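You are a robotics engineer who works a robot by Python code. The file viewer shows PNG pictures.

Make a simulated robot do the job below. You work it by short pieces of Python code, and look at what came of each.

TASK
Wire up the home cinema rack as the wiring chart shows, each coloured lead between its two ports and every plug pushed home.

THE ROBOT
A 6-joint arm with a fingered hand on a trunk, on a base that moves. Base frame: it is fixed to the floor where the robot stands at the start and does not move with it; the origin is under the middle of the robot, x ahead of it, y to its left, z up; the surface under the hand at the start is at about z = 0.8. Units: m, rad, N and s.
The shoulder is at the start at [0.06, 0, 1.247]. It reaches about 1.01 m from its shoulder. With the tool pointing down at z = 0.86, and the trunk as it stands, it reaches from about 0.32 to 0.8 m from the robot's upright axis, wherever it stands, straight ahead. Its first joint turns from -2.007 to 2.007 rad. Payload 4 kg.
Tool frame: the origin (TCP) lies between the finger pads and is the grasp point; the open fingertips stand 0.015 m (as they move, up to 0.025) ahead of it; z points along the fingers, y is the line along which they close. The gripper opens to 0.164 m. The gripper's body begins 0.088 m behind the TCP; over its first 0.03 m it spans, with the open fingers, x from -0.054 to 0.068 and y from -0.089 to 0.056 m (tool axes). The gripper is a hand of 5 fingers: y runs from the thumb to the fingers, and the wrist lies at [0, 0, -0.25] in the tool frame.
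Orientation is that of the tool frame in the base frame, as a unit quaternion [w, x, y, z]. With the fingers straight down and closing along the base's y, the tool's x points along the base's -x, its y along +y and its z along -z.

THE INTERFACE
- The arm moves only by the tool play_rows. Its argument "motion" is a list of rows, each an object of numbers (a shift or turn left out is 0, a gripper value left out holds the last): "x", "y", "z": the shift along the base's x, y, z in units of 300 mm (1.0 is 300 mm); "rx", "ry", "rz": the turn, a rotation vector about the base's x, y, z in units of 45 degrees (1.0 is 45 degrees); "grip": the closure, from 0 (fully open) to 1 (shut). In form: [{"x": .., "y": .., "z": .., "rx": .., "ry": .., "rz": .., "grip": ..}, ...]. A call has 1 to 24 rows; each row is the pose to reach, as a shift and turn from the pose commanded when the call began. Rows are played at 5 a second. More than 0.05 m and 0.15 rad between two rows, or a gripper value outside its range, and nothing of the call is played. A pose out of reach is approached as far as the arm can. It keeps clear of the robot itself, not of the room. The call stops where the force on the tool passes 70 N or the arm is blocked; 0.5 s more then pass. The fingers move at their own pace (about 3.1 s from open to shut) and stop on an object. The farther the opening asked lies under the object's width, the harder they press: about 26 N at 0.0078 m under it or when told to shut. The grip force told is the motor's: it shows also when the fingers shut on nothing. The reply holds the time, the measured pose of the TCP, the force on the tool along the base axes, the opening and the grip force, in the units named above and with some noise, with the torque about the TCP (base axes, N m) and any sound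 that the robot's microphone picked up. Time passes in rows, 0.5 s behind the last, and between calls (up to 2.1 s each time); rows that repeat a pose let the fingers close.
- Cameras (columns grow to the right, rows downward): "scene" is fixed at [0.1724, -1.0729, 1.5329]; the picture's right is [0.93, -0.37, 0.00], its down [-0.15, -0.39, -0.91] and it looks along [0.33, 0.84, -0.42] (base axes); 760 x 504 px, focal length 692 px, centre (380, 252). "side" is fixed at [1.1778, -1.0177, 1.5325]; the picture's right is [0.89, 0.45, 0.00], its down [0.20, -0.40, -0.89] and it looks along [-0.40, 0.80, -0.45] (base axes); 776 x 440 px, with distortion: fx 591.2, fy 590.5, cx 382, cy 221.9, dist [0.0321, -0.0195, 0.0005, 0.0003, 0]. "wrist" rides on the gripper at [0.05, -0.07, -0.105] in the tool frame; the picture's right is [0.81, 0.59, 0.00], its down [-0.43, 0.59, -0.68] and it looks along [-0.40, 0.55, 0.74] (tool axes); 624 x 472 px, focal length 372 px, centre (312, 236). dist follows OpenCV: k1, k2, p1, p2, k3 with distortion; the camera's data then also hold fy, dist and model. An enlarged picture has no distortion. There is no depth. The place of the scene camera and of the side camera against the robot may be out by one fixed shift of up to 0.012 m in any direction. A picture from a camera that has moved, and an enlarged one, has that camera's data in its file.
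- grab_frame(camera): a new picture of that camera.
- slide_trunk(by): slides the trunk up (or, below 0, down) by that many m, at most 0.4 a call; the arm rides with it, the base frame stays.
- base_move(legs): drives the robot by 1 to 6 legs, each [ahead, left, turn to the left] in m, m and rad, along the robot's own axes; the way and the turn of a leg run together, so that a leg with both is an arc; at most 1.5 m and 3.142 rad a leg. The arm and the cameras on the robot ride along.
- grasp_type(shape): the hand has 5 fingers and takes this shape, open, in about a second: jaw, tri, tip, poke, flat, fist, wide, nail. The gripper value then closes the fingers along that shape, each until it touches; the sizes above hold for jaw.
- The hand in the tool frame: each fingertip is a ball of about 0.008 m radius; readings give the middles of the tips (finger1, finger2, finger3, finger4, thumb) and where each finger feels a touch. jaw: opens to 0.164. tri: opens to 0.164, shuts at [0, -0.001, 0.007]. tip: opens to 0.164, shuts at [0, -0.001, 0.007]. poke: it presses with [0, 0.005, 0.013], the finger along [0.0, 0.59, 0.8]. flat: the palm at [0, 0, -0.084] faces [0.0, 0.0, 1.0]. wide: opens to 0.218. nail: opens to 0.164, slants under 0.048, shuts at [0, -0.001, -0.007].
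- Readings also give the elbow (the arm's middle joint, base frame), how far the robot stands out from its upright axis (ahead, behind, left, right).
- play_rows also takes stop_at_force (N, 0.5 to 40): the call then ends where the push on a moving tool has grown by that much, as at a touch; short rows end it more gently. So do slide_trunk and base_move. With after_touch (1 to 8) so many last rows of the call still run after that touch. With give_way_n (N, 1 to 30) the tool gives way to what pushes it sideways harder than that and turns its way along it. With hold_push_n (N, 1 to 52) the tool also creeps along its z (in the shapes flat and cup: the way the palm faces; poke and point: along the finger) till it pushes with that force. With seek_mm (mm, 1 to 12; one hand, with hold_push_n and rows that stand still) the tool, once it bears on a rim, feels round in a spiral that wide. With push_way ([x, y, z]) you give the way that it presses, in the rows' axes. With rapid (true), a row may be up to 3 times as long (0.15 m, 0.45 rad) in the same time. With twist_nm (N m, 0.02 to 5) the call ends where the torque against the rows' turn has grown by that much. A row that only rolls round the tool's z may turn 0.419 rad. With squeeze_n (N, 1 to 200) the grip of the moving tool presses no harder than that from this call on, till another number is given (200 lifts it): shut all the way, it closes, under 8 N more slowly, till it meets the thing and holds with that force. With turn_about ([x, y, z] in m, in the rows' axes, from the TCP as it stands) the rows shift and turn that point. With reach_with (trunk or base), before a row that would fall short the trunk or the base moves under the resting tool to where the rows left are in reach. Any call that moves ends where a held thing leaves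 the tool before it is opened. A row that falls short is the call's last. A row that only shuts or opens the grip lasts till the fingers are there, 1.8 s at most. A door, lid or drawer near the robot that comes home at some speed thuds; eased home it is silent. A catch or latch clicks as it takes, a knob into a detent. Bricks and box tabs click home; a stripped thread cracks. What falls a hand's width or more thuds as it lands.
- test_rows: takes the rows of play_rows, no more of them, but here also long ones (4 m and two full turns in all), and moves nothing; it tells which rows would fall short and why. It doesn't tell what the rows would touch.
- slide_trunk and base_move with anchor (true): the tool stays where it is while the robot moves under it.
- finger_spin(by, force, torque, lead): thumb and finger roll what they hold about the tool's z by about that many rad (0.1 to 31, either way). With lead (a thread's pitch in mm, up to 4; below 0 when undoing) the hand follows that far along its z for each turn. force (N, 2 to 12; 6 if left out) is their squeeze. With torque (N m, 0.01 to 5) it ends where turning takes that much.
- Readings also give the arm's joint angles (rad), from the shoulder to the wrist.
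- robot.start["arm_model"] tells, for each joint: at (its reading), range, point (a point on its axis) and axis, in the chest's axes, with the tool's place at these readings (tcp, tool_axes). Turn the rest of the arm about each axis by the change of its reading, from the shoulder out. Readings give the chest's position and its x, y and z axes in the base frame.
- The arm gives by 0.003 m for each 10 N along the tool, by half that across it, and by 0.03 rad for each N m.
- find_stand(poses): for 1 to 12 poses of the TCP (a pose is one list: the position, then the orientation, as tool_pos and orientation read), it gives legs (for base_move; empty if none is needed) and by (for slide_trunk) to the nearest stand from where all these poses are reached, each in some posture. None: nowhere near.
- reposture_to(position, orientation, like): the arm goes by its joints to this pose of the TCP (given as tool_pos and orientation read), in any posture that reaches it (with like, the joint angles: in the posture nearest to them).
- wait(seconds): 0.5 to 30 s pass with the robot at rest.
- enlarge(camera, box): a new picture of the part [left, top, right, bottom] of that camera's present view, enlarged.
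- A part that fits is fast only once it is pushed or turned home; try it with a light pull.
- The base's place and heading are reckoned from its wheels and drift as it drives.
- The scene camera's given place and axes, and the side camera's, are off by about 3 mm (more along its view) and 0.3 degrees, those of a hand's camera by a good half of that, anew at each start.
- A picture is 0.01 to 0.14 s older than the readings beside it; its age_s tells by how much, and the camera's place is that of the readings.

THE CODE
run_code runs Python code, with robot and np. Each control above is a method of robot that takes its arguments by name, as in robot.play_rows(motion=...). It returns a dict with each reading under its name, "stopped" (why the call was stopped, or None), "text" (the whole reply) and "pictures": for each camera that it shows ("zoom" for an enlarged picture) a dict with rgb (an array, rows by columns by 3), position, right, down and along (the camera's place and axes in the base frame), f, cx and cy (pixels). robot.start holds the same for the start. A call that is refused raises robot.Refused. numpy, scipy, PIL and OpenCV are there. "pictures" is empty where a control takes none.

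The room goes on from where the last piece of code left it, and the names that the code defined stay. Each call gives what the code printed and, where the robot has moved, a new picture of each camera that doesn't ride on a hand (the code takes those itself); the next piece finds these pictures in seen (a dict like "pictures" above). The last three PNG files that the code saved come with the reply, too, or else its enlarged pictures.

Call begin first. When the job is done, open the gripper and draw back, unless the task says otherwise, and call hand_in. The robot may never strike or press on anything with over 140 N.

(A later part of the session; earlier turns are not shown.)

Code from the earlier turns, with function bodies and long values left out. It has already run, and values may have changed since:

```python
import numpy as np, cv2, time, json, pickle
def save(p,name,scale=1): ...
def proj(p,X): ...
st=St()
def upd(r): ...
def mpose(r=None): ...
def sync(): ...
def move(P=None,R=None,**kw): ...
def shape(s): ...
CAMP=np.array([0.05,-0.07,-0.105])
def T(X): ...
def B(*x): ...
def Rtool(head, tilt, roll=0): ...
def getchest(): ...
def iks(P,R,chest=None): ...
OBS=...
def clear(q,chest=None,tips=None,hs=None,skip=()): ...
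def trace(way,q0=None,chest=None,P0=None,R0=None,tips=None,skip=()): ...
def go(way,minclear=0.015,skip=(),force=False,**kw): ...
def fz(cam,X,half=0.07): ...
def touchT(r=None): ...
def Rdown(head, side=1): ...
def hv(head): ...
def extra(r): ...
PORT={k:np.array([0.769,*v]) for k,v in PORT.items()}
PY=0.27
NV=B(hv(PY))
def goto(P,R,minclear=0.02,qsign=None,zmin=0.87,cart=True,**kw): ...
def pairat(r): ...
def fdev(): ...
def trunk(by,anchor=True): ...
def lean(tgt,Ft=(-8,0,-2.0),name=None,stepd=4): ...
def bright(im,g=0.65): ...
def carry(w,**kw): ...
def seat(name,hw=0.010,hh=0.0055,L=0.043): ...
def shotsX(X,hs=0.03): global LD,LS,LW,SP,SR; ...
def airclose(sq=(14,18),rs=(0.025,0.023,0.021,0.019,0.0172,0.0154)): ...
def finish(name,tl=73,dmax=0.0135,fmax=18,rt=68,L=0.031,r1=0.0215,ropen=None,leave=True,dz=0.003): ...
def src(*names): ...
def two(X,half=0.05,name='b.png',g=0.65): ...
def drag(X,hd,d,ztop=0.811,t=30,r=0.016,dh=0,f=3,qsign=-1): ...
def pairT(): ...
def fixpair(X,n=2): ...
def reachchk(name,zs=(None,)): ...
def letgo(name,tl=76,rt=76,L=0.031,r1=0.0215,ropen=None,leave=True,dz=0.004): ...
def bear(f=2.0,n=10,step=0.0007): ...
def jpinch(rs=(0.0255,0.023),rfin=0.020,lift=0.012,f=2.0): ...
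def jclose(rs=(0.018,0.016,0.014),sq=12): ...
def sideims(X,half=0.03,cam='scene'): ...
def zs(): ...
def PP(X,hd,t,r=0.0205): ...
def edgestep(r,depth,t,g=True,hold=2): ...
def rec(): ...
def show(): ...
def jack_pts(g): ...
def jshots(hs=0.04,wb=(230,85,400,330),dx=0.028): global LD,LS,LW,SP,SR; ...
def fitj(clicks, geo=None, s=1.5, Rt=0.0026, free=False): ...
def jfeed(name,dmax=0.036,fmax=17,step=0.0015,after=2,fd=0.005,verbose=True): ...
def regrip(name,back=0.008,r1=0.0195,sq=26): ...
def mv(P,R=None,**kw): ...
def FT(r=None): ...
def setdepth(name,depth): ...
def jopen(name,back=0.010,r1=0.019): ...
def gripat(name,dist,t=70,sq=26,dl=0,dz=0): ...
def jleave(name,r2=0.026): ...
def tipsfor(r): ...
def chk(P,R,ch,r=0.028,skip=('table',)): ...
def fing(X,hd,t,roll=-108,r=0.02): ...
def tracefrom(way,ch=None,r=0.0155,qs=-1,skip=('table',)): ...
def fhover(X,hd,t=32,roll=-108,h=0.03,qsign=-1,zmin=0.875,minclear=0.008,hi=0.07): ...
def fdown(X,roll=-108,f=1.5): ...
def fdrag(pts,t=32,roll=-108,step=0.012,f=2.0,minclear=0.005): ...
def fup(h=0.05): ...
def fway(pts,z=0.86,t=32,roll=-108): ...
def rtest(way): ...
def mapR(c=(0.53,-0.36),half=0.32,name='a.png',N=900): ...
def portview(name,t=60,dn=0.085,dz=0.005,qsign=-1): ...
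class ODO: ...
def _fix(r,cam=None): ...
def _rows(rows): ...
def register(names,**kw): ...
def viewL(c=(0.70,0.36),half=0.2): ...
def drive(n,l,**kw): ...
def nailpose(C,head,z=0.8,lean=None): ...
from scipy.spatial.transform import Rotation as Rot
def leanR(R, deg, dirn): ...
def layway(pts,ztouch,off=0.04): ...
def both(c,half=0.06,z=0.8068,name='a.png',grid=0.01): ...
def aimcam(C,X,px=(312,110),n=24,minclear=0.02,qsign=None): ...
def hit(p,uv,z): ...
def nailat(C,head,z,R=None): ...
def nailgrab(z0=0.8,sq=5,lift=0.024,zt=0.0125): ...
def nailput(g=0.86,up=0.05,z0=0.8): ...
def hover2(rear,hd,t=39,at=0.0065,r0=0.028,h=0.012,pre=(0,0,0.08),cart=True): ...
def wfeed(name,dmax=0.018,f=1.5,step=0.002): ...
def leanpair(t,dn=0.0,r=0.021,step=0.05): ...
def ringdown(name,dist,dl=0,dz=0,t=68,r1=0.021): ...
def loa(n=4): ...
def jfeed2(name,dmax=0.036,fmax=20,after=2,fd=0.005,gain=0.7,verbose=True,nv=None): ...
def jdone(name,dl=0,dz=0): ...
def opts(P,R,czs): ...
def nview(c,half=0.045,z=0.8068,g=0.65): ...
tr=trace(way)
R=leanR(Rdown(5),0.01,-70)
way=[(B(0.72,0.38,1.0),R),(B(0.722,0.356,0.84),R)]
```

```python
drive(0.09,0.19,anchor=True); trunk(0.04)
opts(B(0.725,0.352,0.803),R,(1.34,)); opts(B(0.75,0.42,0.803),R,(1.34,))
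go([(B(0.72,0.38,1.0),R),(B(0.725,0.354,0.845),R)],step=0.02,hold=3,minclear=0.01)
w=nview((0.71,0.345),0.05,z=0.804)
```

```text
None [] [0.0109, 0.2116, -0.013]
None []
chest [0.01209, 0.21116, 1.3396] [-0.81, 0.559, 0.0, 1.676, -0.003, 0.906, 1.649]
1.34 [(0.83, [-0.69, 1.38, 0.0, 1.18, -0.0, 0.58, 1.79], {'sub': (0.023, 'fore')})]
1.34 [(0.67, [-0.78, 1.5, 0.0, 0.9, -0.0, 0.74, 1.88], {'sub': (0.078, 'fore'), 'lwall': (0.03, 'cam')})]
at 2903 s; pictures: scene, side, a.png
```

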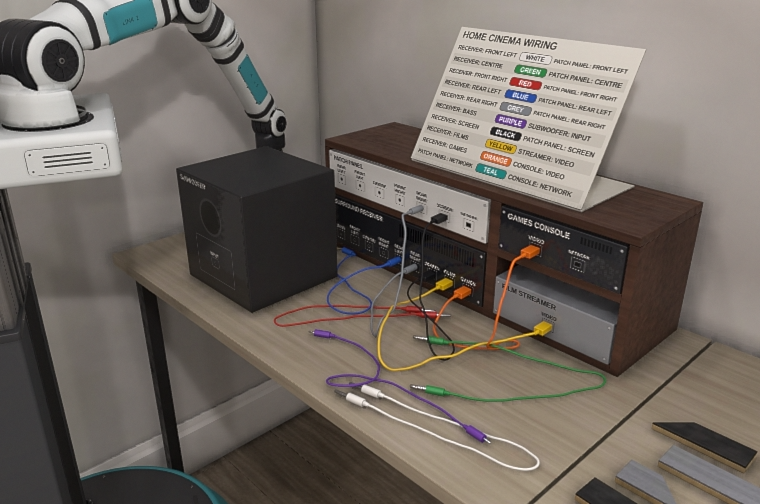

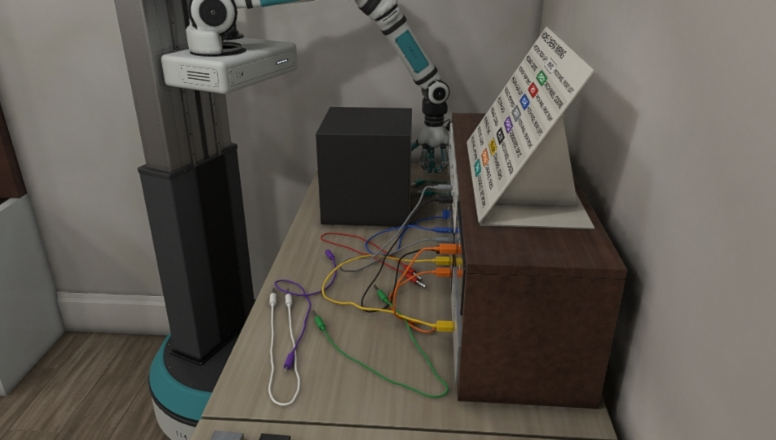

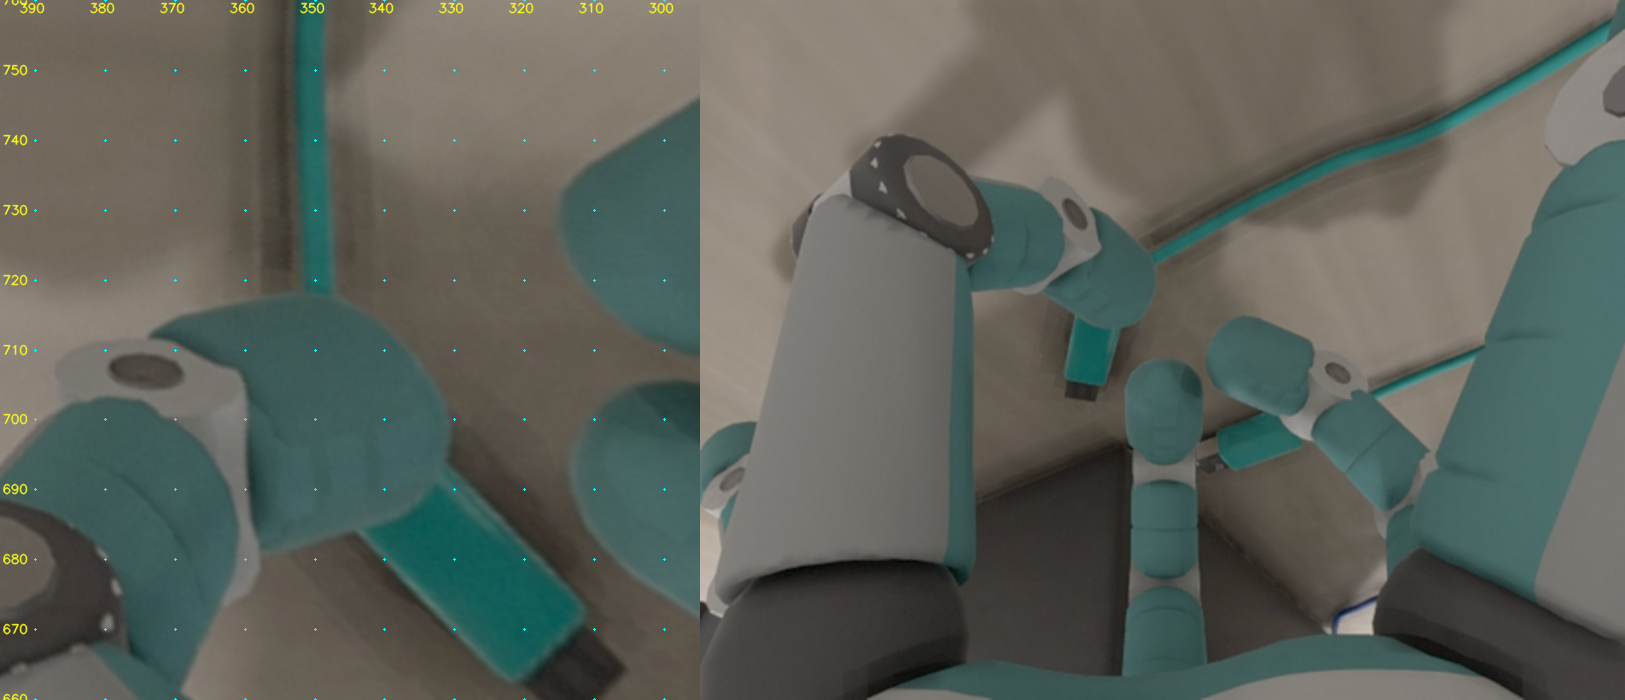

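```python
print(nailat((0.726,0.350),5,0.83))
nailgrab(0.8,sq=5,lift=0.004)
r=mv(st.P+B(0.03,0.06,0),step=0.006); print(FT().round(1),touchT())
w=nview((0.73,0.39),0.07,z=0.806)
```

```text
[0.0007 0.0014]
down [-0.9 -0.9  4.2] [0.8118 0.8075 0.8076 0.8113 0.8078] [2, 3, 5]
0.0001 4.9 [ 0.1 -1.4  5.3] [2, 3, 5] None
0.0001 4.6 [-0.1  0.5  3.9] {1: [0.8211, 0.3926, 0.7993], 4: [0.6268, 0.3751, 0.7995]} None
[-1.1 -3.   7.4] {1: [0.8498, 0.4487, 0.7974], 4: [0.6585, 0.4325, 0.7983]}
at 2918 s; pictures: scene, side, a.png
```

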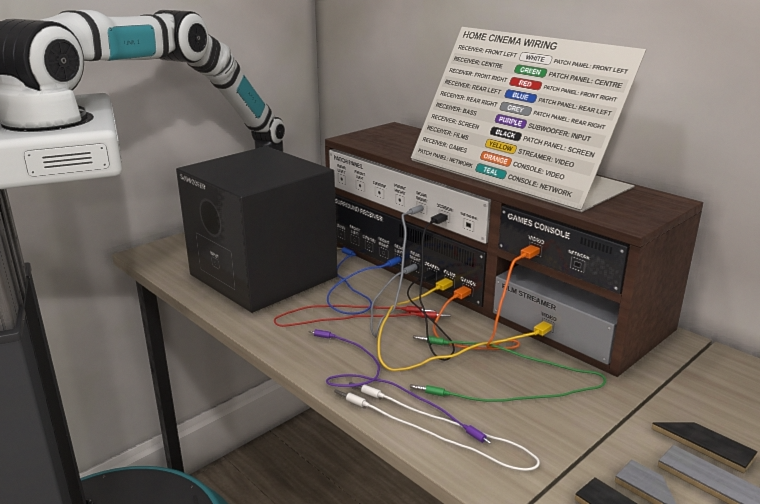

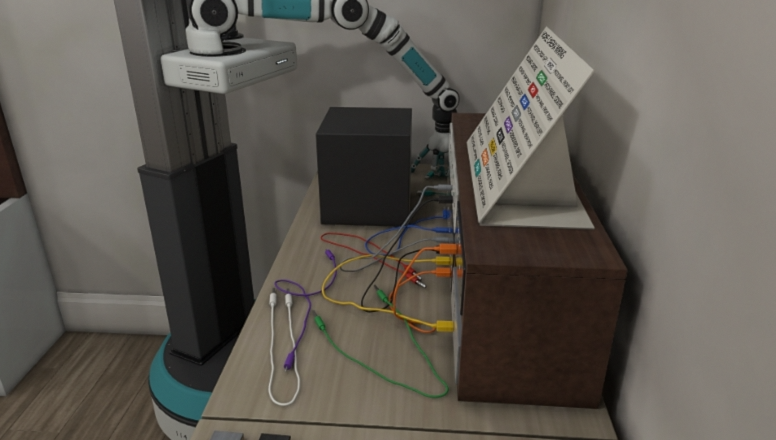

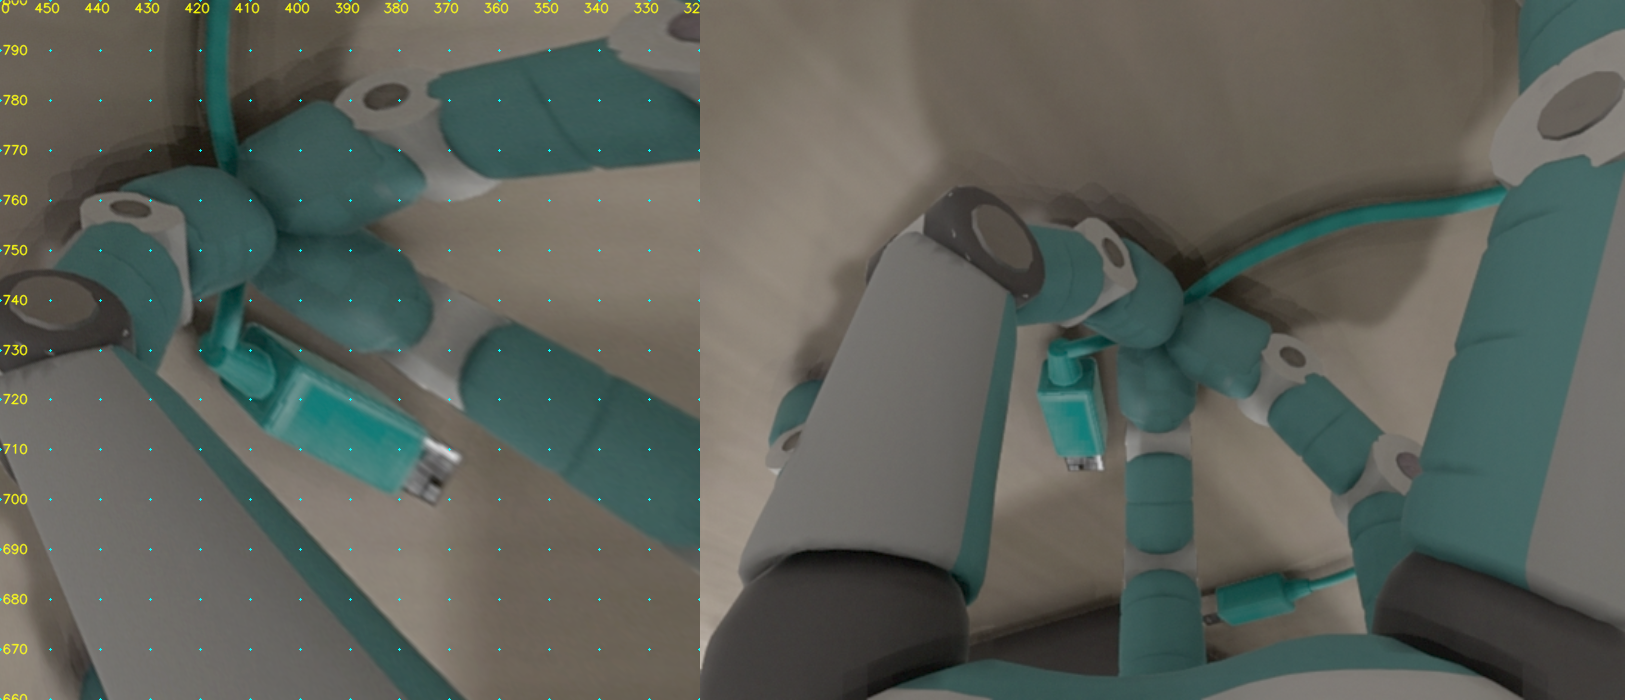

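```python
upd(robot.play_rows(motion=[{'grip':0.87}]*4)); sync(); mv(st.P+[0,0,0.03],step=0.005); print(touchT())
go([(B(0.73,0.40,1.0),st.R),(B(0.70,0.37,1.2),st.R)],step=0.025,hold=2)
viewL((0.80,0.35),0.15)
go([(B(0.62,0.15,1.25),Rdown(30)),(B(0.58,0.0,1.25),Rdown(60))],step=0.03,hold=1)
drive(0.0,0.0); print(T(st.P),st.r['joint angles'],st.r['chest position'])
```

```text
{}
None [] [-0.0014, 0.0031, -0.007]
[ 0.4887 -0.1931  1.2459] [-0.016, 0.175, 0.0, 1.963, 0.003, 0.997, 0.159] [0.00238, -0.00203, 1.3394]
at 2934 s; pictures: scene, side, a.png
```

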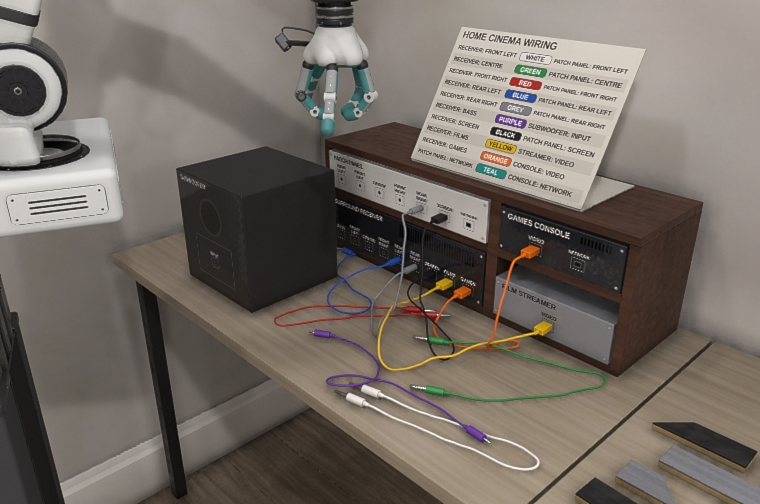

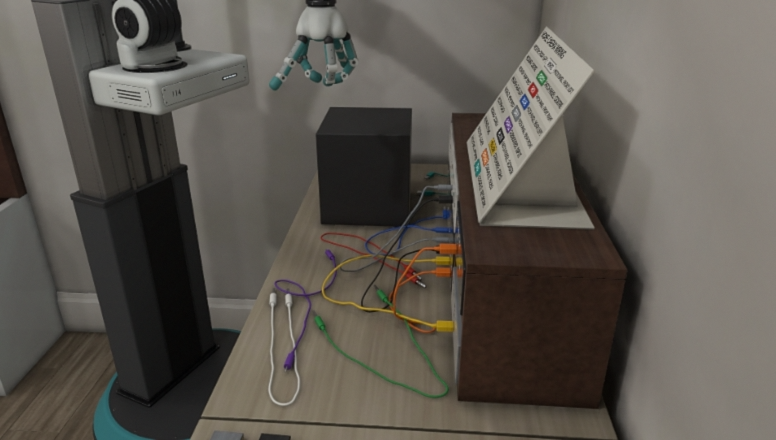

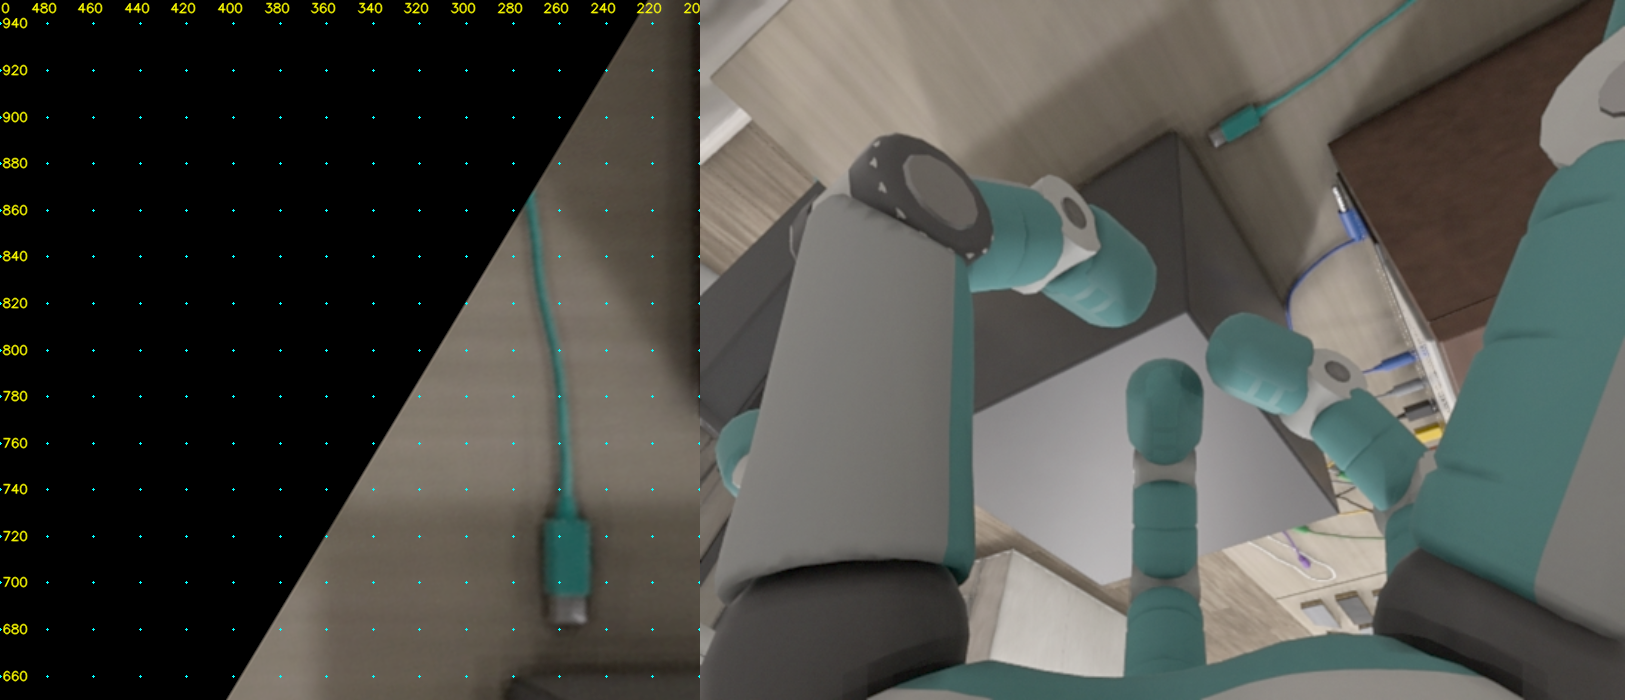

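```python
from scipy.ndimage import map_coordinates, gaussian_filter
from scipy.optimize import minimize
SUBH=(0.12,0.125)
def subcorners(x,z):
    c,s=np.cos(x[2]),np.sin(x[2]); return np.array([[x[0]+c*a*SUBH[0]-s*b*SUBH[1],x[1]+s*a*SUBH[0]+c*b*SUBH[1],z] for a,b in ((-1,-1),(1,-1),(1,1),(-1,1))])  # FR,BR,BL,FL
def subedges(x,cam):
    t=subcorners(x,1.061); b=subcorners(x,0.8005)
    return [(t[0],t[3]),(t[3],t[2]),(t[2],t[1]),(t[0],b[0]),(t[1],b[1]),(b[0],b[1])] if cam=='side' else [(t[3],t[2]),(t[2],t[1]),(t[3],b[3]),(b[0],b[3]),(b[0],b[1])]
SUBOFF={'side':np.zeros(2),'scene':np.zeros(2)}
def subfit(x0,cal=False,show=True):
    ps={c:fz(c,B(x0[0],x0[1],0.93),0.24) for c in ('side','scene')}; G={c:np.log(p['rgb'].astype(float).mean(2)+8) for c,p in ps.items()}
    u=np.linspace(0.06,0.94,40)[:,None]
    def score(x,c,g,d,off):
        s=0
        for a,b in subedges(x,c):
            uv=proj(ps[c],B(a)+(B(b)-B(a))*u)+off; t=uv[-1]-uv[0]; n=np.array([-t[1],t[0]])/np.linalg.norm(t)
            f=lambda q:map_coordinates(g,[q[:,1]-0.5,q[:,0]-0.5],order=1,mode='nearest')
            s+=np.minimum(np.abs(f(uv+d*n)-f(uv-d*n)),0.6).mean()
        return s
    x=np.array(x0,float)
    for sg in (6,3,1.2):
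        g={c:gaussian_filter(G[c],sg) for c in G}
        if cal:
            for c in G: SUBOFF[c]=minimize(lambda o:-score(x,c,g[c],sg,o),SUBOFF[c],method='Nelder-Mead',options={'initial_simplex':SUBOFF[c]+np.array([[0,0],[2,0],[0,2]])}).x
        else:
            x=minimize(lambda v:-sum(score(v,c,g[c],sg,SUBOFF[c]) for c in G),x,method='Nelder-Mead',options={'initial_simplex':x+np.vstack([np.zeros(3),np.diag([0.002,0.002,0.01])*sg/1.5]),'xatol':1e-4,'fatol':1e-4}).x
    ims=[]
    for c,p in ps.items():
        im=bright(p['rgb'],0.7).copy()
        for a,b in subedges(x,c): cv2.line(im,tuple(np.round(proj(p,B(a))+SUBOFF[c]).astype(int)),tuple(np.round(proj(p,B(b))+SUBOFF[c]).astype(int)),(255,255,0),1,cv2.LINE_AA)
        ims.append(im[:440])
    if show: save(np.hstack(ims),'b.png')
    if not cal:
        k=subcorners(x,0); OBS['sub']=([k[:,0].min()-0.001,k[:,1].min()-0.001,0.8],[k[:,0].max()+0.001,k[:,1].max()+0.001,1.062])
    print('sub',x[:2].round(4),'yaw',np.degrees(x[2]).round(1)); return x
SUB0=np.array([0.541,0.152,0.0]); SUB=subfit((0.541,0.155,0),cal=True); print(SUBOFF); SUB=subfit((0.547,0.165,0.04))
```

```text
sub [0.541 0.155] yaw 0.0
{'side': array([ 1.3694, -0.068 ]), 'scene': array([ 1.6005, -0.9616])}
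sub [0.5405 0.1538] yaw 0.5
at 2934 s; pictures: b.png
```

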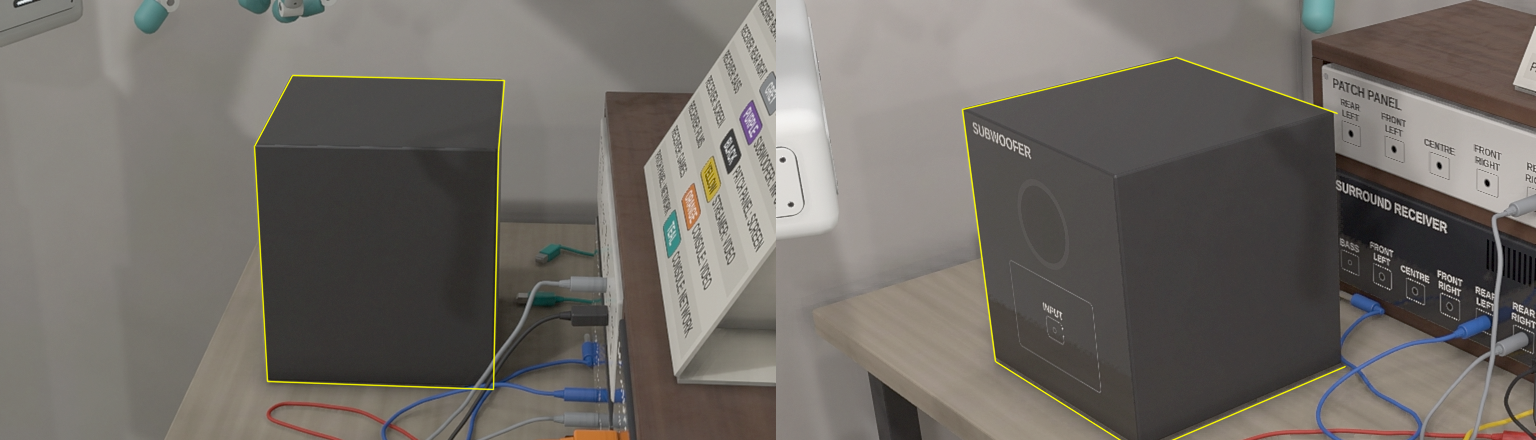

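```python
shape('fist'); print(np.round(st.r['fingertips'],3),st.r['opening'])
Rp=Rtool(88,62,-144); Pp=B(0.541,0.03-0.045,0.878)
opts(Pp,Rp,(1.34,1.28,1.22)); opts(B(0.541,0.2,0.878),Rp,(1.34,1.28,1.22))
print(T(Rp@CAMP))
```

```text
[[ 0.002  0.003 -0.002]
 [ 0.    -0.005 -0.015]
 [-0.006 -0.013 -0.014]
 [ 0.017 -0.014 -0.018]
 [ 0.     0.02  -0.031]] 0.0
1.34 [(0.19, [0.03, 1.39, 0.0, 1.42, 1.06, 1.22, -2.19], {'sub': (0.036, 'tip')}), (0.19, [0.03, 1.39, 0.0, 1.42, -2.08, -1.22, 0.95], {'sub': (0.036, 'tip')})]
1.28 [(0.18, [0.03, 1.23, 0.0, 1.56, 1.05, 1.24, -2.17], {'sub': (0.034, 'tip')}), (0.18, [0.03, 1.23, 0.0, 1.56, -2.09, -1.24, 0.97], {'sub': (0.034, 'tip')})]
1.22 [(0.16, [0.03, 1.08, 0.0, 1.67, 1.04, 1.26, -2.13], {'sub': (0.034, 'tip')}), (0.16, [0.03, 1.08, 0.0, 1.67, -2.1, -1.26, 1.02], {'sub': (0.034, 'tip')})]
1.34 [(0.33, [-0.4, 1.34, 0.0, 1.58, 1.5, 1.08, -2.27], {'sub': (-0.126, 'knuckle')}), (0.33, [-0.4, 1.34, 0.0, 1.58, -1.64, -1.08, 0.87], {'sub': (-0.126, 'knuckle')})]
1.28 [(0.33, [-0.4, 1.18, 0.0, 1.71, 1.49, 1.09, -2.23], {'sub': (-0.125, 'knuckle')}), (0.33, [-0.4, 1.18, 0.0, 1.71, -1.66, -1.09, 0.91], {'sub': (-0.125, 'knuckle')})]
1.22 [(0.32, [-0.4, 1.02, 0.0, 1.82, 1.46, 1.09, -2.18], {'sub': (-0.126, 'knuckle')}), (0.32, [-0.4, 1.02, 0.0, 1.82, -1.68, -1.09, 0.97], {'sub': (-0.126, 'knuckle')})]
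[-0.0852 -0.1026  0.0252]
at 2936 s; pictures: scene, side
```

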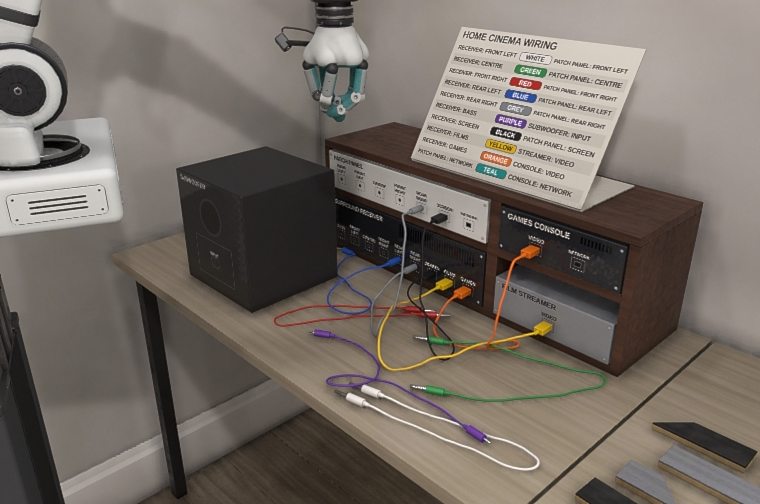

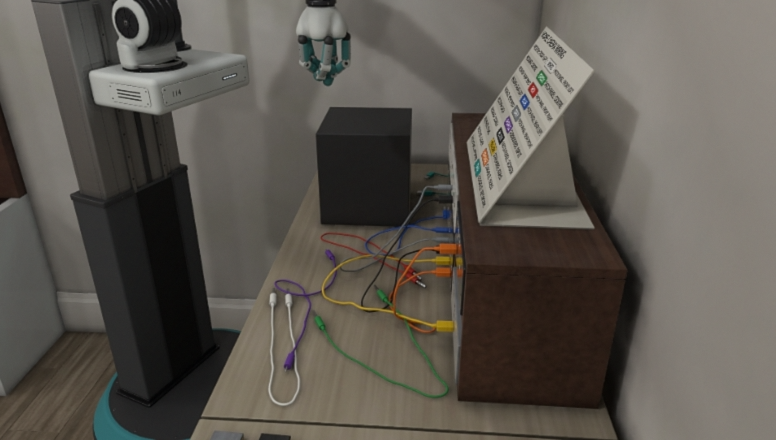

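```python
goto(B(0.52,-0.06,1.08),Rp,qsign=1,minclear=0.02,zmin=1.0); print(st.r['joint angles'])
go([(B(0.535,-0.03,0.92),Rp),(B(0.541,0.0,0.88),Rp)],step=0.015,hold=2,minclear=0.01)
r=move(st.P+B(0,0.04,0),step=0.004,stop_at_force=6,quiet=True); print(r['stopped'],FT().round(1),touchT(),T(st.P)); sync()
two((0.54,0.0,0.88),0.13)
```

```text
[0.122, 0.876, 0.0, 1.772, 0.942, 1.346, -2.066]
stopped in row 7: the force on the tool changed by as much as was asked; the commanded pose now lies on the row's line, as far along as the tool got [-0.  -1.9 -0.1] {} [0.5431 0.0186 0.8799]
at 2946 s; pictures: scene, side, b.png
```

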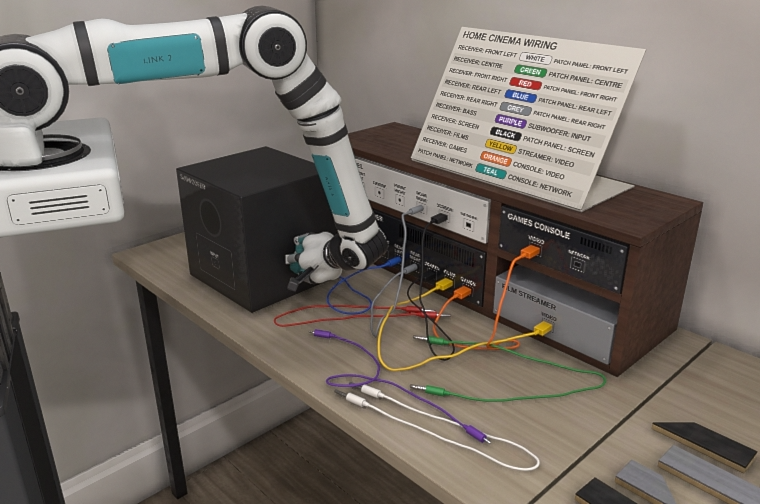

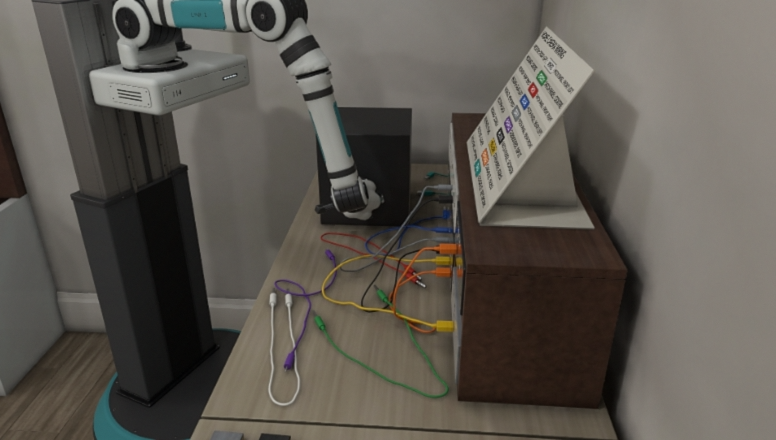

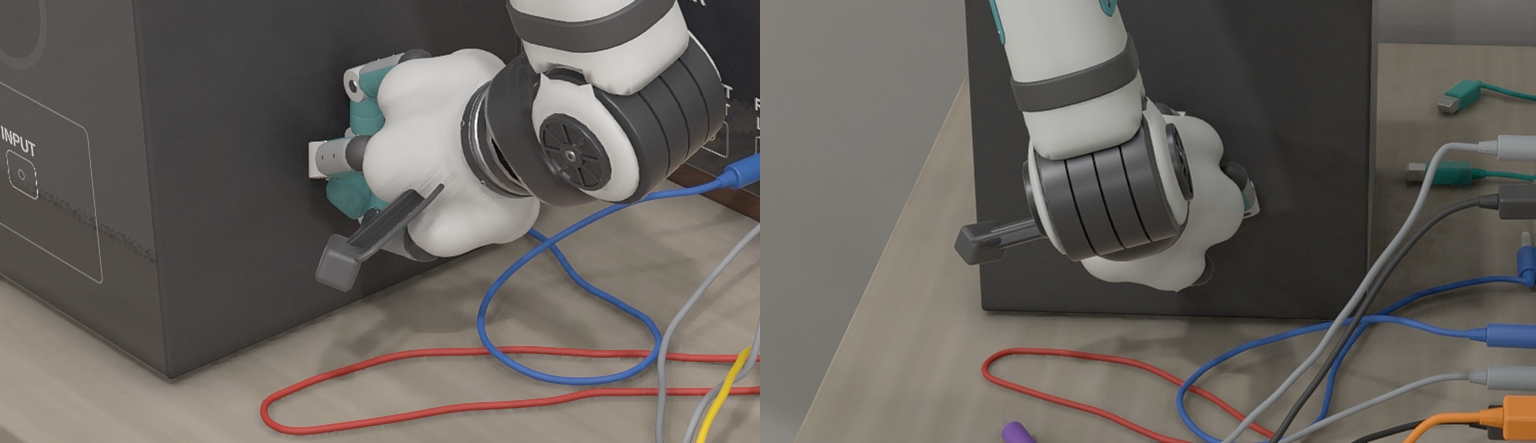

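```python
def subpush(d,dn=0.0,sgn=1,step=0.004,fmax=62):
    n=int(round(d/step)); o=[]
    for i in range(n):
        r=move(st.P+B(dn/n,sgn*step,0),step=0.002,quiet=True); F=FT(r); o.append(F.round(0).tolist())
        if r['stopped'] or extra(r) or np.linalg.norm(F)>fmax: print(r['stopped'],extra(r)); break
    print(o,'tcp',T(mpose()[0]).round(4)); return F
F=subpush(0.048); SUB=subfit(SUB+[0,0.03,0]); loa(2)
```

```text
OFF [ 0.0038 -0.0136  0.0004] 0.008465096664302845
off []
[[-1.0, -8.0, -1.0], [-3.0, -16.0, -3.0], [-2.0, -26.0, -4.0], [-5.0, -34.0, -4.0]] tcp [0.5413 0.0207 0.8803]
sub [0.5406 0.1542] yaw 0.4
F [ -5.8 -34.4  -3.5] M [ 0.282 -0.022 -0.115] line through [0.5443 0.0195 0.8883]
at 2952 s; pictures: scene, side, b.png
```

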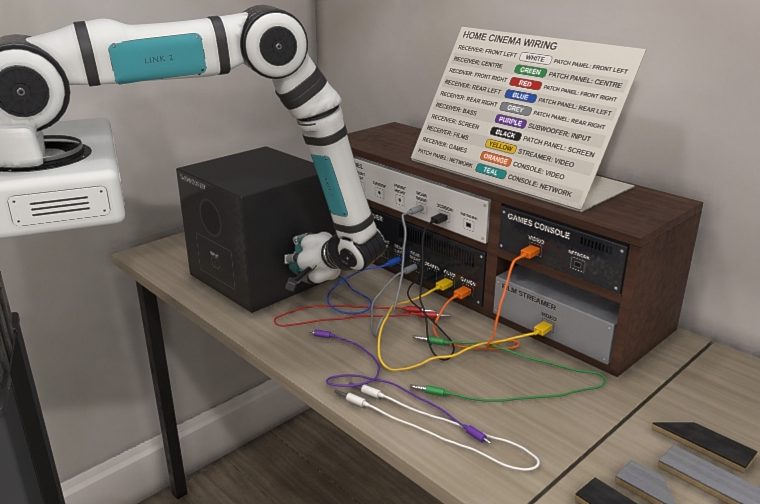

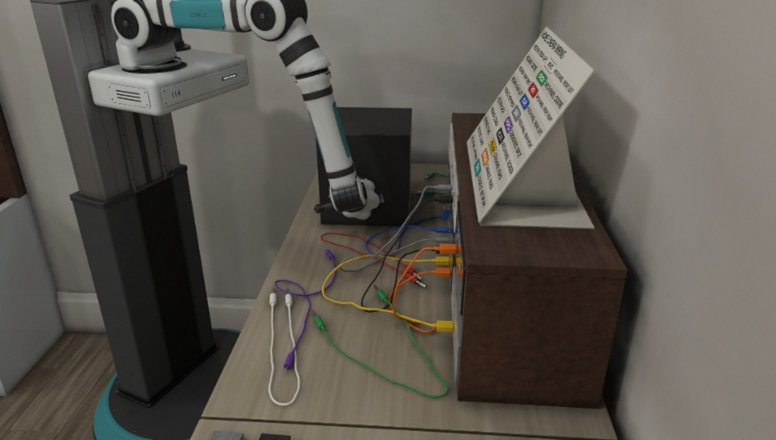

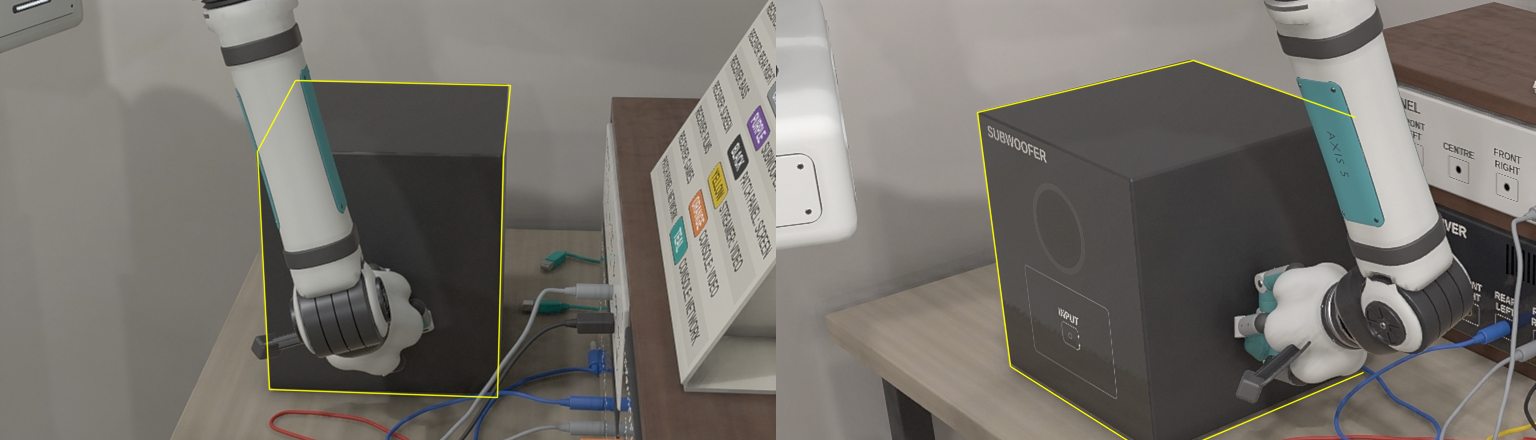

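```python
def rowsrel(dT,n,hold=0,**kw):
    d=B(dT)/0.3; rows=[{'x':float(d[0]*(i+1)/n),'y':float(d[1]*(i+1)/n),'z':float(d[2]*(i+1)/n)} for i in range(n)]
    r=upd(robot.play_rows(motion=rows+[rows[-1]]*hold,**kw)); return r
def subpush(d,dn=0.0,sgn=1,step=0.006,fmax=62):
    n=int(round(d/step)); o=[]
    for i in range(n):
        r=rowsrel(np.array([dn/n,sgn*step,0]),3); F=FT(r); o.append(F.round(0).tolist())
        if r['stopped'] or extra(r) or np.linalg.norm(F)>fmax: print(r['stopped'],extra(r)); break
    print(o,'tcp',T(mpose()[0]).round(4)); return F
rowsrel(np.array([-0.002,0,0]),1)
F=subpush(0.03); SUB=subfit(SUB+[0,0.022,0]); loa(2)
```

```text
[[-4.0, -43.0, -3.0], [-2.0, -47.0, -0.0], [-1.0, -49.0, -2.0], [0.0, -50.0, 0.0], [1.0, -46.0, -2.0]] tcp [0.5435 0.0436 0.8829]
sub [0.5412 0.1727] yaw 1.9
F [  1.6 -47.5   0. ] M [ 0.356 -0.014 -0.345] line through [0.5517 0.0442 0.8906]
at 2960 s; pictures: scene, side, b.png
```

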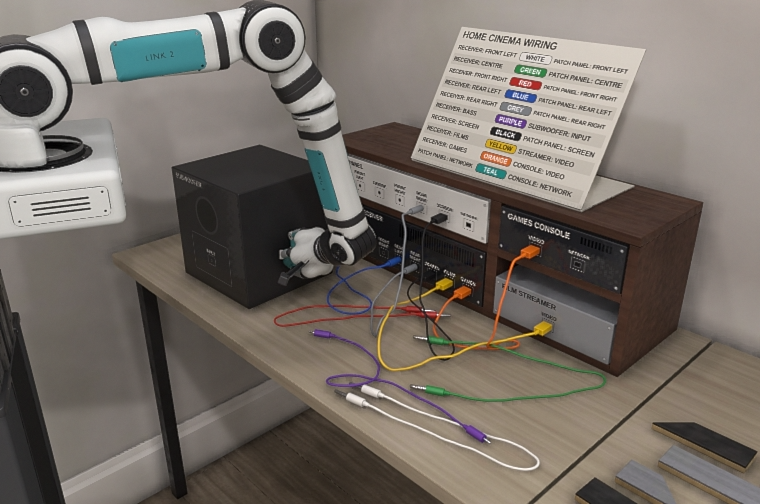

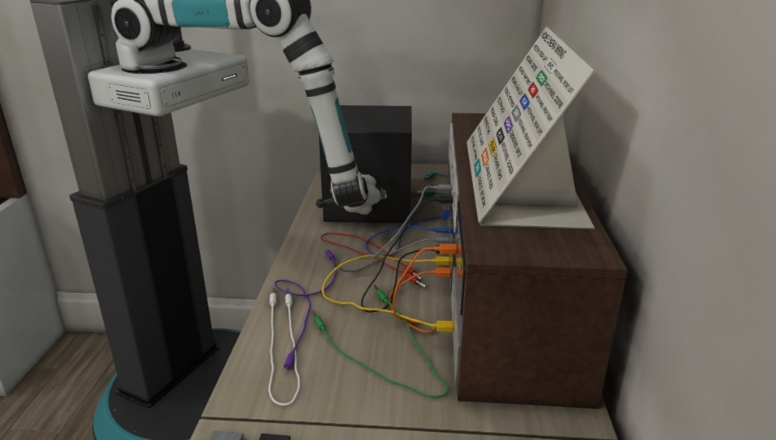

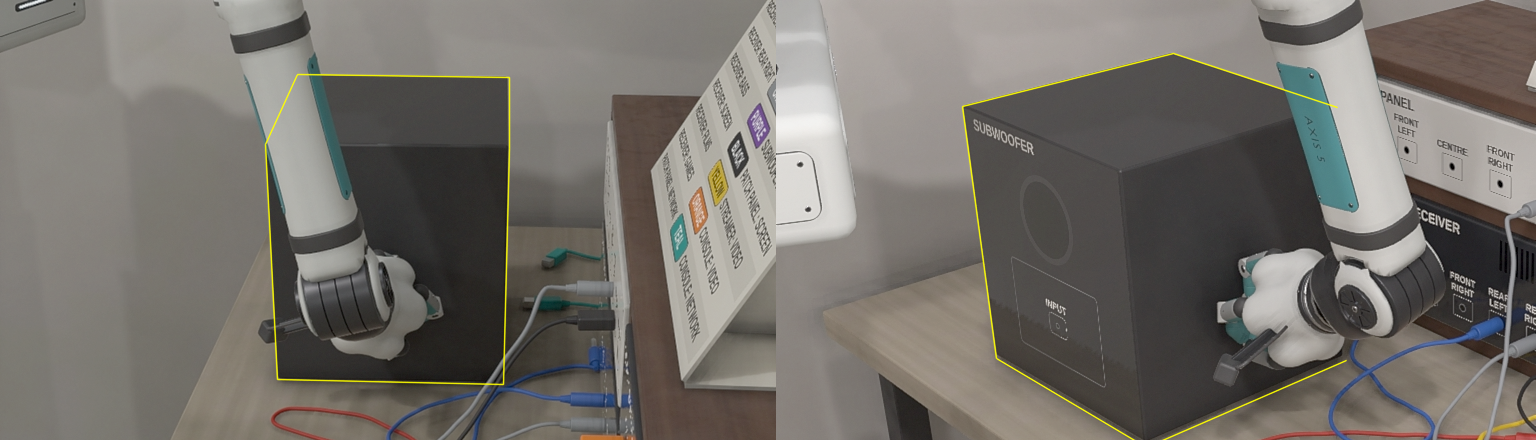

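```python
def subslide(target,sgn=1,yaw=0.0,seg=0.03):
    global SUB
    for it in range(12):
        rem=(target-SUB[1])*sgn
        if rem<0.003: break
        F,p=loa(2); cur=p[0]+(SUB[1]-p[1])*F[0]/F[1]-SUB[0]
        want=np.clip(sgn*(yaw-SUB[2])*0.0076/0.06,-0.012,0.012); e=want-cur
        if abs(e)>0.004:
            rowsrel(np.array([0,-sgn*0.023,0]),5); rowsrel(np.array([e,0,0]),2); rowsrel(np.array([0,sgn*0.020,0]),8); d=0.003
        else: d=0
        s=min(seg,rem); F=subpush(s+d,sgn=sgn,step=(s+d)/max(1,round((s+d)/0.006)))
        if np.linalg.norm(F)>62: break
        SUB=subfit(SUB+[0,sgn*s,0])
        if abs(SUB[2])>0.2 or abs(SUB[0]-0.541)>0.02: print('check'); break
subslide(0.26,yaw=0.02)
```

```text
F [  1.3 -46.9  -0.1] M [ 0.364  0.02  -0.345] line through [0.5517 0.0442 0.8908]
[[-4.0, -48.0, -5.0], [-1.0, -47.0, -0.0], [1.0, -50.0, 1.0], [2.0, -47.0, -2.0], [1.0, -51.0, 0.0], [4.0, -43.0, -4.0]] tcp [0.5367 0.0739 0.8832]
sub [0.5414 0.2019] yaw 2.6
F [  1.6 -46.8  -0.2] M [ 0.373  0.016 -0.375] line through [0.5434 0.0731 0.8914]
[[3.0, -45.0, -4.0], [0.0, -55.0, 3.0], [2.0, -53.0, 5.0], [2.0, -46.0, -2.0], [1.0, -52.0, 2.0]] tcp [0.5352 0.1023 0.8832]
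sub [0.5405 0.2309] yaw 2.8
F [  1.3 -49.6   0. ] M [ 0.41   0.013 -0.355] line through [0.5423 0.1029 0.8914]
[[0.0, -55.0, 3.0], [2.0, -50.0, 1.0], [2.0, -51.0, 0.0], [2.0, -46.0, -3.0], [3.0, -45.0, -3.0]] tcp [0.5358 0.1316 0.8837]
sub [0.5394 0.2595] yaw 2.8
at 2988 s; pictures: scene, side, b.png
```

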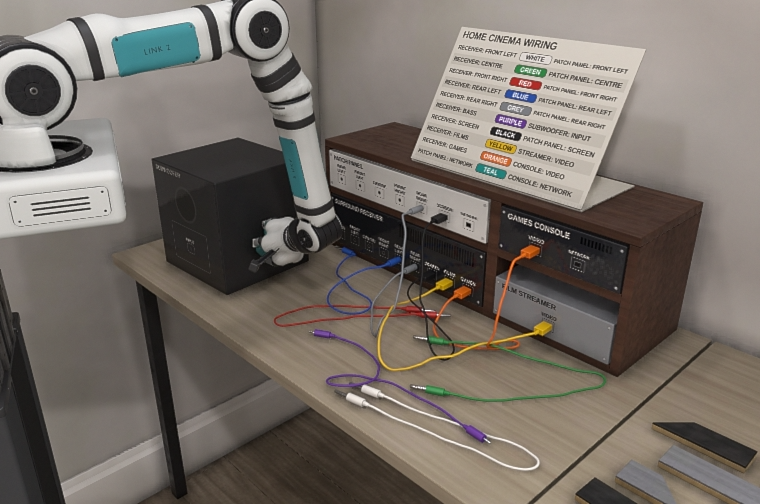

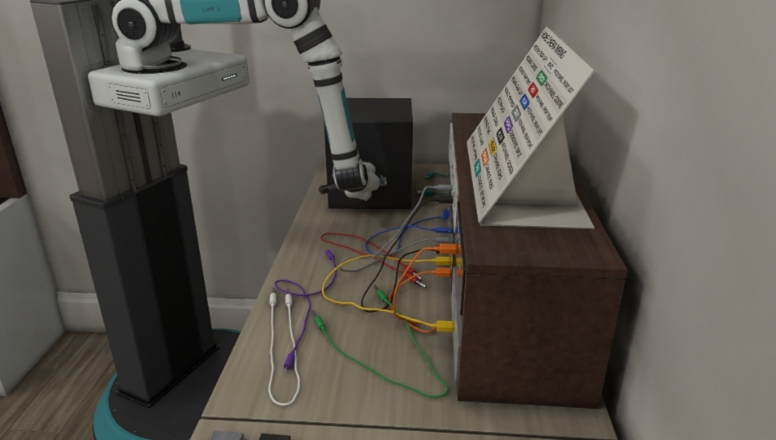

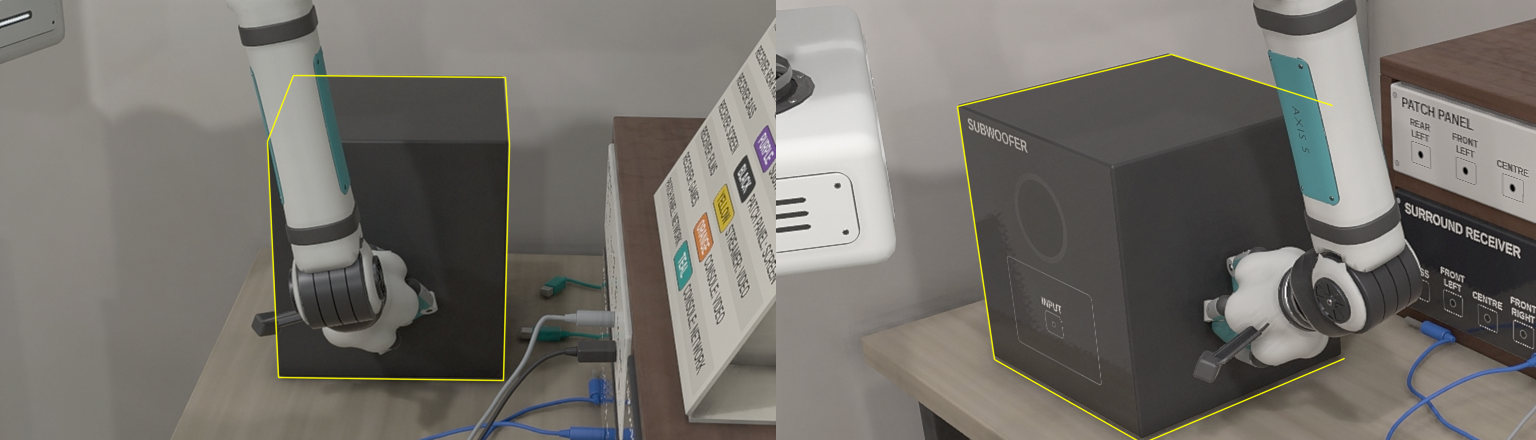

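```python
rowsrel(np.array([0,-0.025,0]),5,hold=1); sync(); print(FT().round(1))
def Rn(phi): return Rot.from_rotvec(NV*np.radians(phi)).as_matrix()
print(T(Rn(30)@np.array([0,0,1.])))
def stageposes(name,phi):
    X=PORT[name]; o=[]
    for t,d in ((39,0.075),(39,0.046),(55,0.042)):
        R=Rn(phi)@Rtool(PY,t,-72); o.append((B(X-hv(PY)*d)-R@pairat(0.021),R,0.021))
    for d in (0.0355,0.0205):
        R=Rn(phi)@Rtool(PY,68,-72); o.append((B(X-hv(PY)*d)-R@np.array([0,0,0.005]),R,0.021 if d>0.03 else 0.014))
    return o
keep=OBS['sub']
for face in (0.185,0.2):
  OBS['sub']=([0.42,face,0.8],[0.662,face+0.25,1.062])
  for name in ('rBASS','pRL','rFL'):
    for phi in (0,20,35,50):
        res=[]
        for P,R,r_ in stageposes(name,phi):
            s=[(m,q) for m,q in iks(P,R,getchest()) if m>0.02 and q[5]<0]
            if not s: res.append(None); continue
            cl=clear(s[0][1],chest=getchest(),tips=tipsfor(r_)); res.append((cl['sub'] if 'sub' in cl else 0.1, s[0][0], cl.get('table',(0.1,))[0]))
        print(face,name,phi,[(r[0][0],r[0][1],r[1]) if r and r[0]!=0.1 else r for r in res],'tab',min(r[2] for r in res if r))
OBS['sub']=keep
```

```text
[ 0.   0.2 -0.1]
[ 0.0024 -0.5     0.866 ]
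0.185 rBASS 0 [(-0.019, 'wrist', 0.98), (-0.018, 'wrist', 1.08), (-0.018, 'wrist', 0.7), (-0.035, 'cam', 0.4), (-0.022, 'cam', 0.44)] tab 0.008
0.185 rBASS 20 [(0.011, 'knuckle', 0.47), (0.013, 'knuckle', 0.41), (0.011, 'knuckle', 0.64), (0.0, 'knuckle', 0.36), (0.003, 'cam', 0.4)] tab 0.0
0.185 rBASS 35 [(0.02, 'knuckle', 0.08), None, (0.011, 'knuckle', 0.35), (0.002, 'knuckle', 0.3), (0.009, 'knuckle', 0.34)] tab -0.001
0.185 rBASS 50 [None, None, (0.019, 'knuckle', 0.06), (0.004, 'knuckle', 0.19), (0.015, 'knuckle', 0.19)] tab -0.003
0.185 pRL 0 [(0.003, 'knuckle', 0.75), (0.008, 'palm', 0.85), (-0.002, 'palm', 0.75), (-0.007, 'palm', 0.45), (-0.008, 'palm', 0.48)] tab 0.155
0.185 pRL 20 [(0.016, 'knuckle', 0.33), (0.018, 'knuckle', 0.23), (0.015, 'knuckle', 0.69), (0.009, 'knuckle', 0.41), (0.015, 'palm', 0.45)] tab 0.145
0.185 pRL 35 [None, None, (0.02, 'knuckle', 0.31), (0.009, 'knuckle', 0.35), (0.021, 'knuckle', 0.38)] tab 0.144
0.185 pRL 50 [None, (0.039, 'knuckle', 0.07), None, (0.011, 'knuckle', 0.19), (0.017, 'knuckle', 0.18)] tab 0.143
0.185 rFL 0 [(0.025, 'cam', 0.93), (0.033, 'wrist', 1.03), (0.018, 'cam', 0.67), (0.012, 'cam', 0.37), (0.012, 'cam', 0.41)] tab 0.007
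0.185 rFL 20 [(0.06, 'knuckle', 0.43), (0.064, 'knuckle', 0.35), (0.055, 'knuckle', 0.61), (0.046, 'knuckle', 0.33), (0.057, 'cam', 0.37)] tab 0.001
0.185 rFL 35 [(0.068, 'knuckle', 0.05), None, (0.06, 'knuckle', 0.33), (0.044, 'knuckle', 0.28), (0.059, 'knuckle', 0.31)] tab -0.003
0.185 rFL 50 [None, None, (0.07, 'knuckle', 0.05), (0.045, 'knuckle', 0.18), (0.058, 'knuckle', 0.17)] tab -0.008
0.2 rBASS 0 [(-0.004, 'wrist', 0.98), (-0.003, 'wrist', 1.08), (-0.004, 'cam', 0.7), (-0.02, 'cam', 0.4), (-0.021, 'cam', 0.44)] tab 0.008
0.2 rBASS 20 [(0.026, 'knuckle', 0.47), (0.027, 'knuckle', 0.41), (0.025, 'knuckle', 0.64), (0.012, 'knuckle', 0.36), (0.018, 'cam', 0.4)] tab 0.0
0.2 rBASS 35 [(0.035, 'knuckle', 0.08), None, (0.024, 'knuckle', 0.35), (0.013, 'knuckle', 0.3), (0.023, 'knuckle', 0.34)] tab -0.001
0.2 rBASS 50 [None, None, (0.033, 'knuckle', 0.06), (0.013, 'knuckle', 0.19), (0.028, 'knuckle', 0.19)] tab -0.003
0.2 pRL 0 [(0.012, 'knuckle', 0.75), (0.023, 'palm', 0.85), (0.011, 'palm', 0.75), (0.007, 'wrist', 0.45), (0.007, 'wrist', 0.48)] tab 0.155
0.2 pRL 20 [(0.031, 'knuckle', 0.33), (0.032, 'knuckle', 0.23), (0.029, 'knuckle', 0.69), (0.022, 'knuckle', 0.41), (0.03, 'knuckle', 0.45)] tab 0.145
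0.2 pRL 35 [None, None, (0.034, 'knuckle', 0.31), (0.021, 'knuckle', 0.35), (0.034, 'knuckle', 0.38)] tab 0.144
0.2 pRL 50 [None, (0.053, 'knuckle', 0.07), None, (0.024, 'knuckle', 0.19), (0.031, 'knuckle', 0.18)] tab 0.143
0.2 rFL 0 [(0.037, 'cam', 0.93), (0.048, 'wrist', 1.03), (0.032, 'cam', 0.67), (0.027, 'cam', 0.37), (0.027, 'cam', 0.41)] tab 0.007
0.2 rFL 20 [(0.074, 'knuckle', 0.43), (0.079, 'knuckle', 0.35), (0.07, 'knuckle', 0.61), (0.06, 'knuckle', 0.33), (0.072, 'knuckle', 0.37)] tab 0.001
0.2 rFL 35 [(0.083, 'knuckle', 0.05), None, (0.075, 'knuckle', 0.33), (0.059, 'knuckle', 0.28), (0.073, 'knuckle', 0.31)] tab -0.003
0.2 rFL 50 [None, None, (0.084, 'knuckle', 0.05), (0.06, 'knuckle', 0.18), (0.072, 'knuckle', 0.17)] tab -0.008
at 2991 s; pictures: scene, side
```

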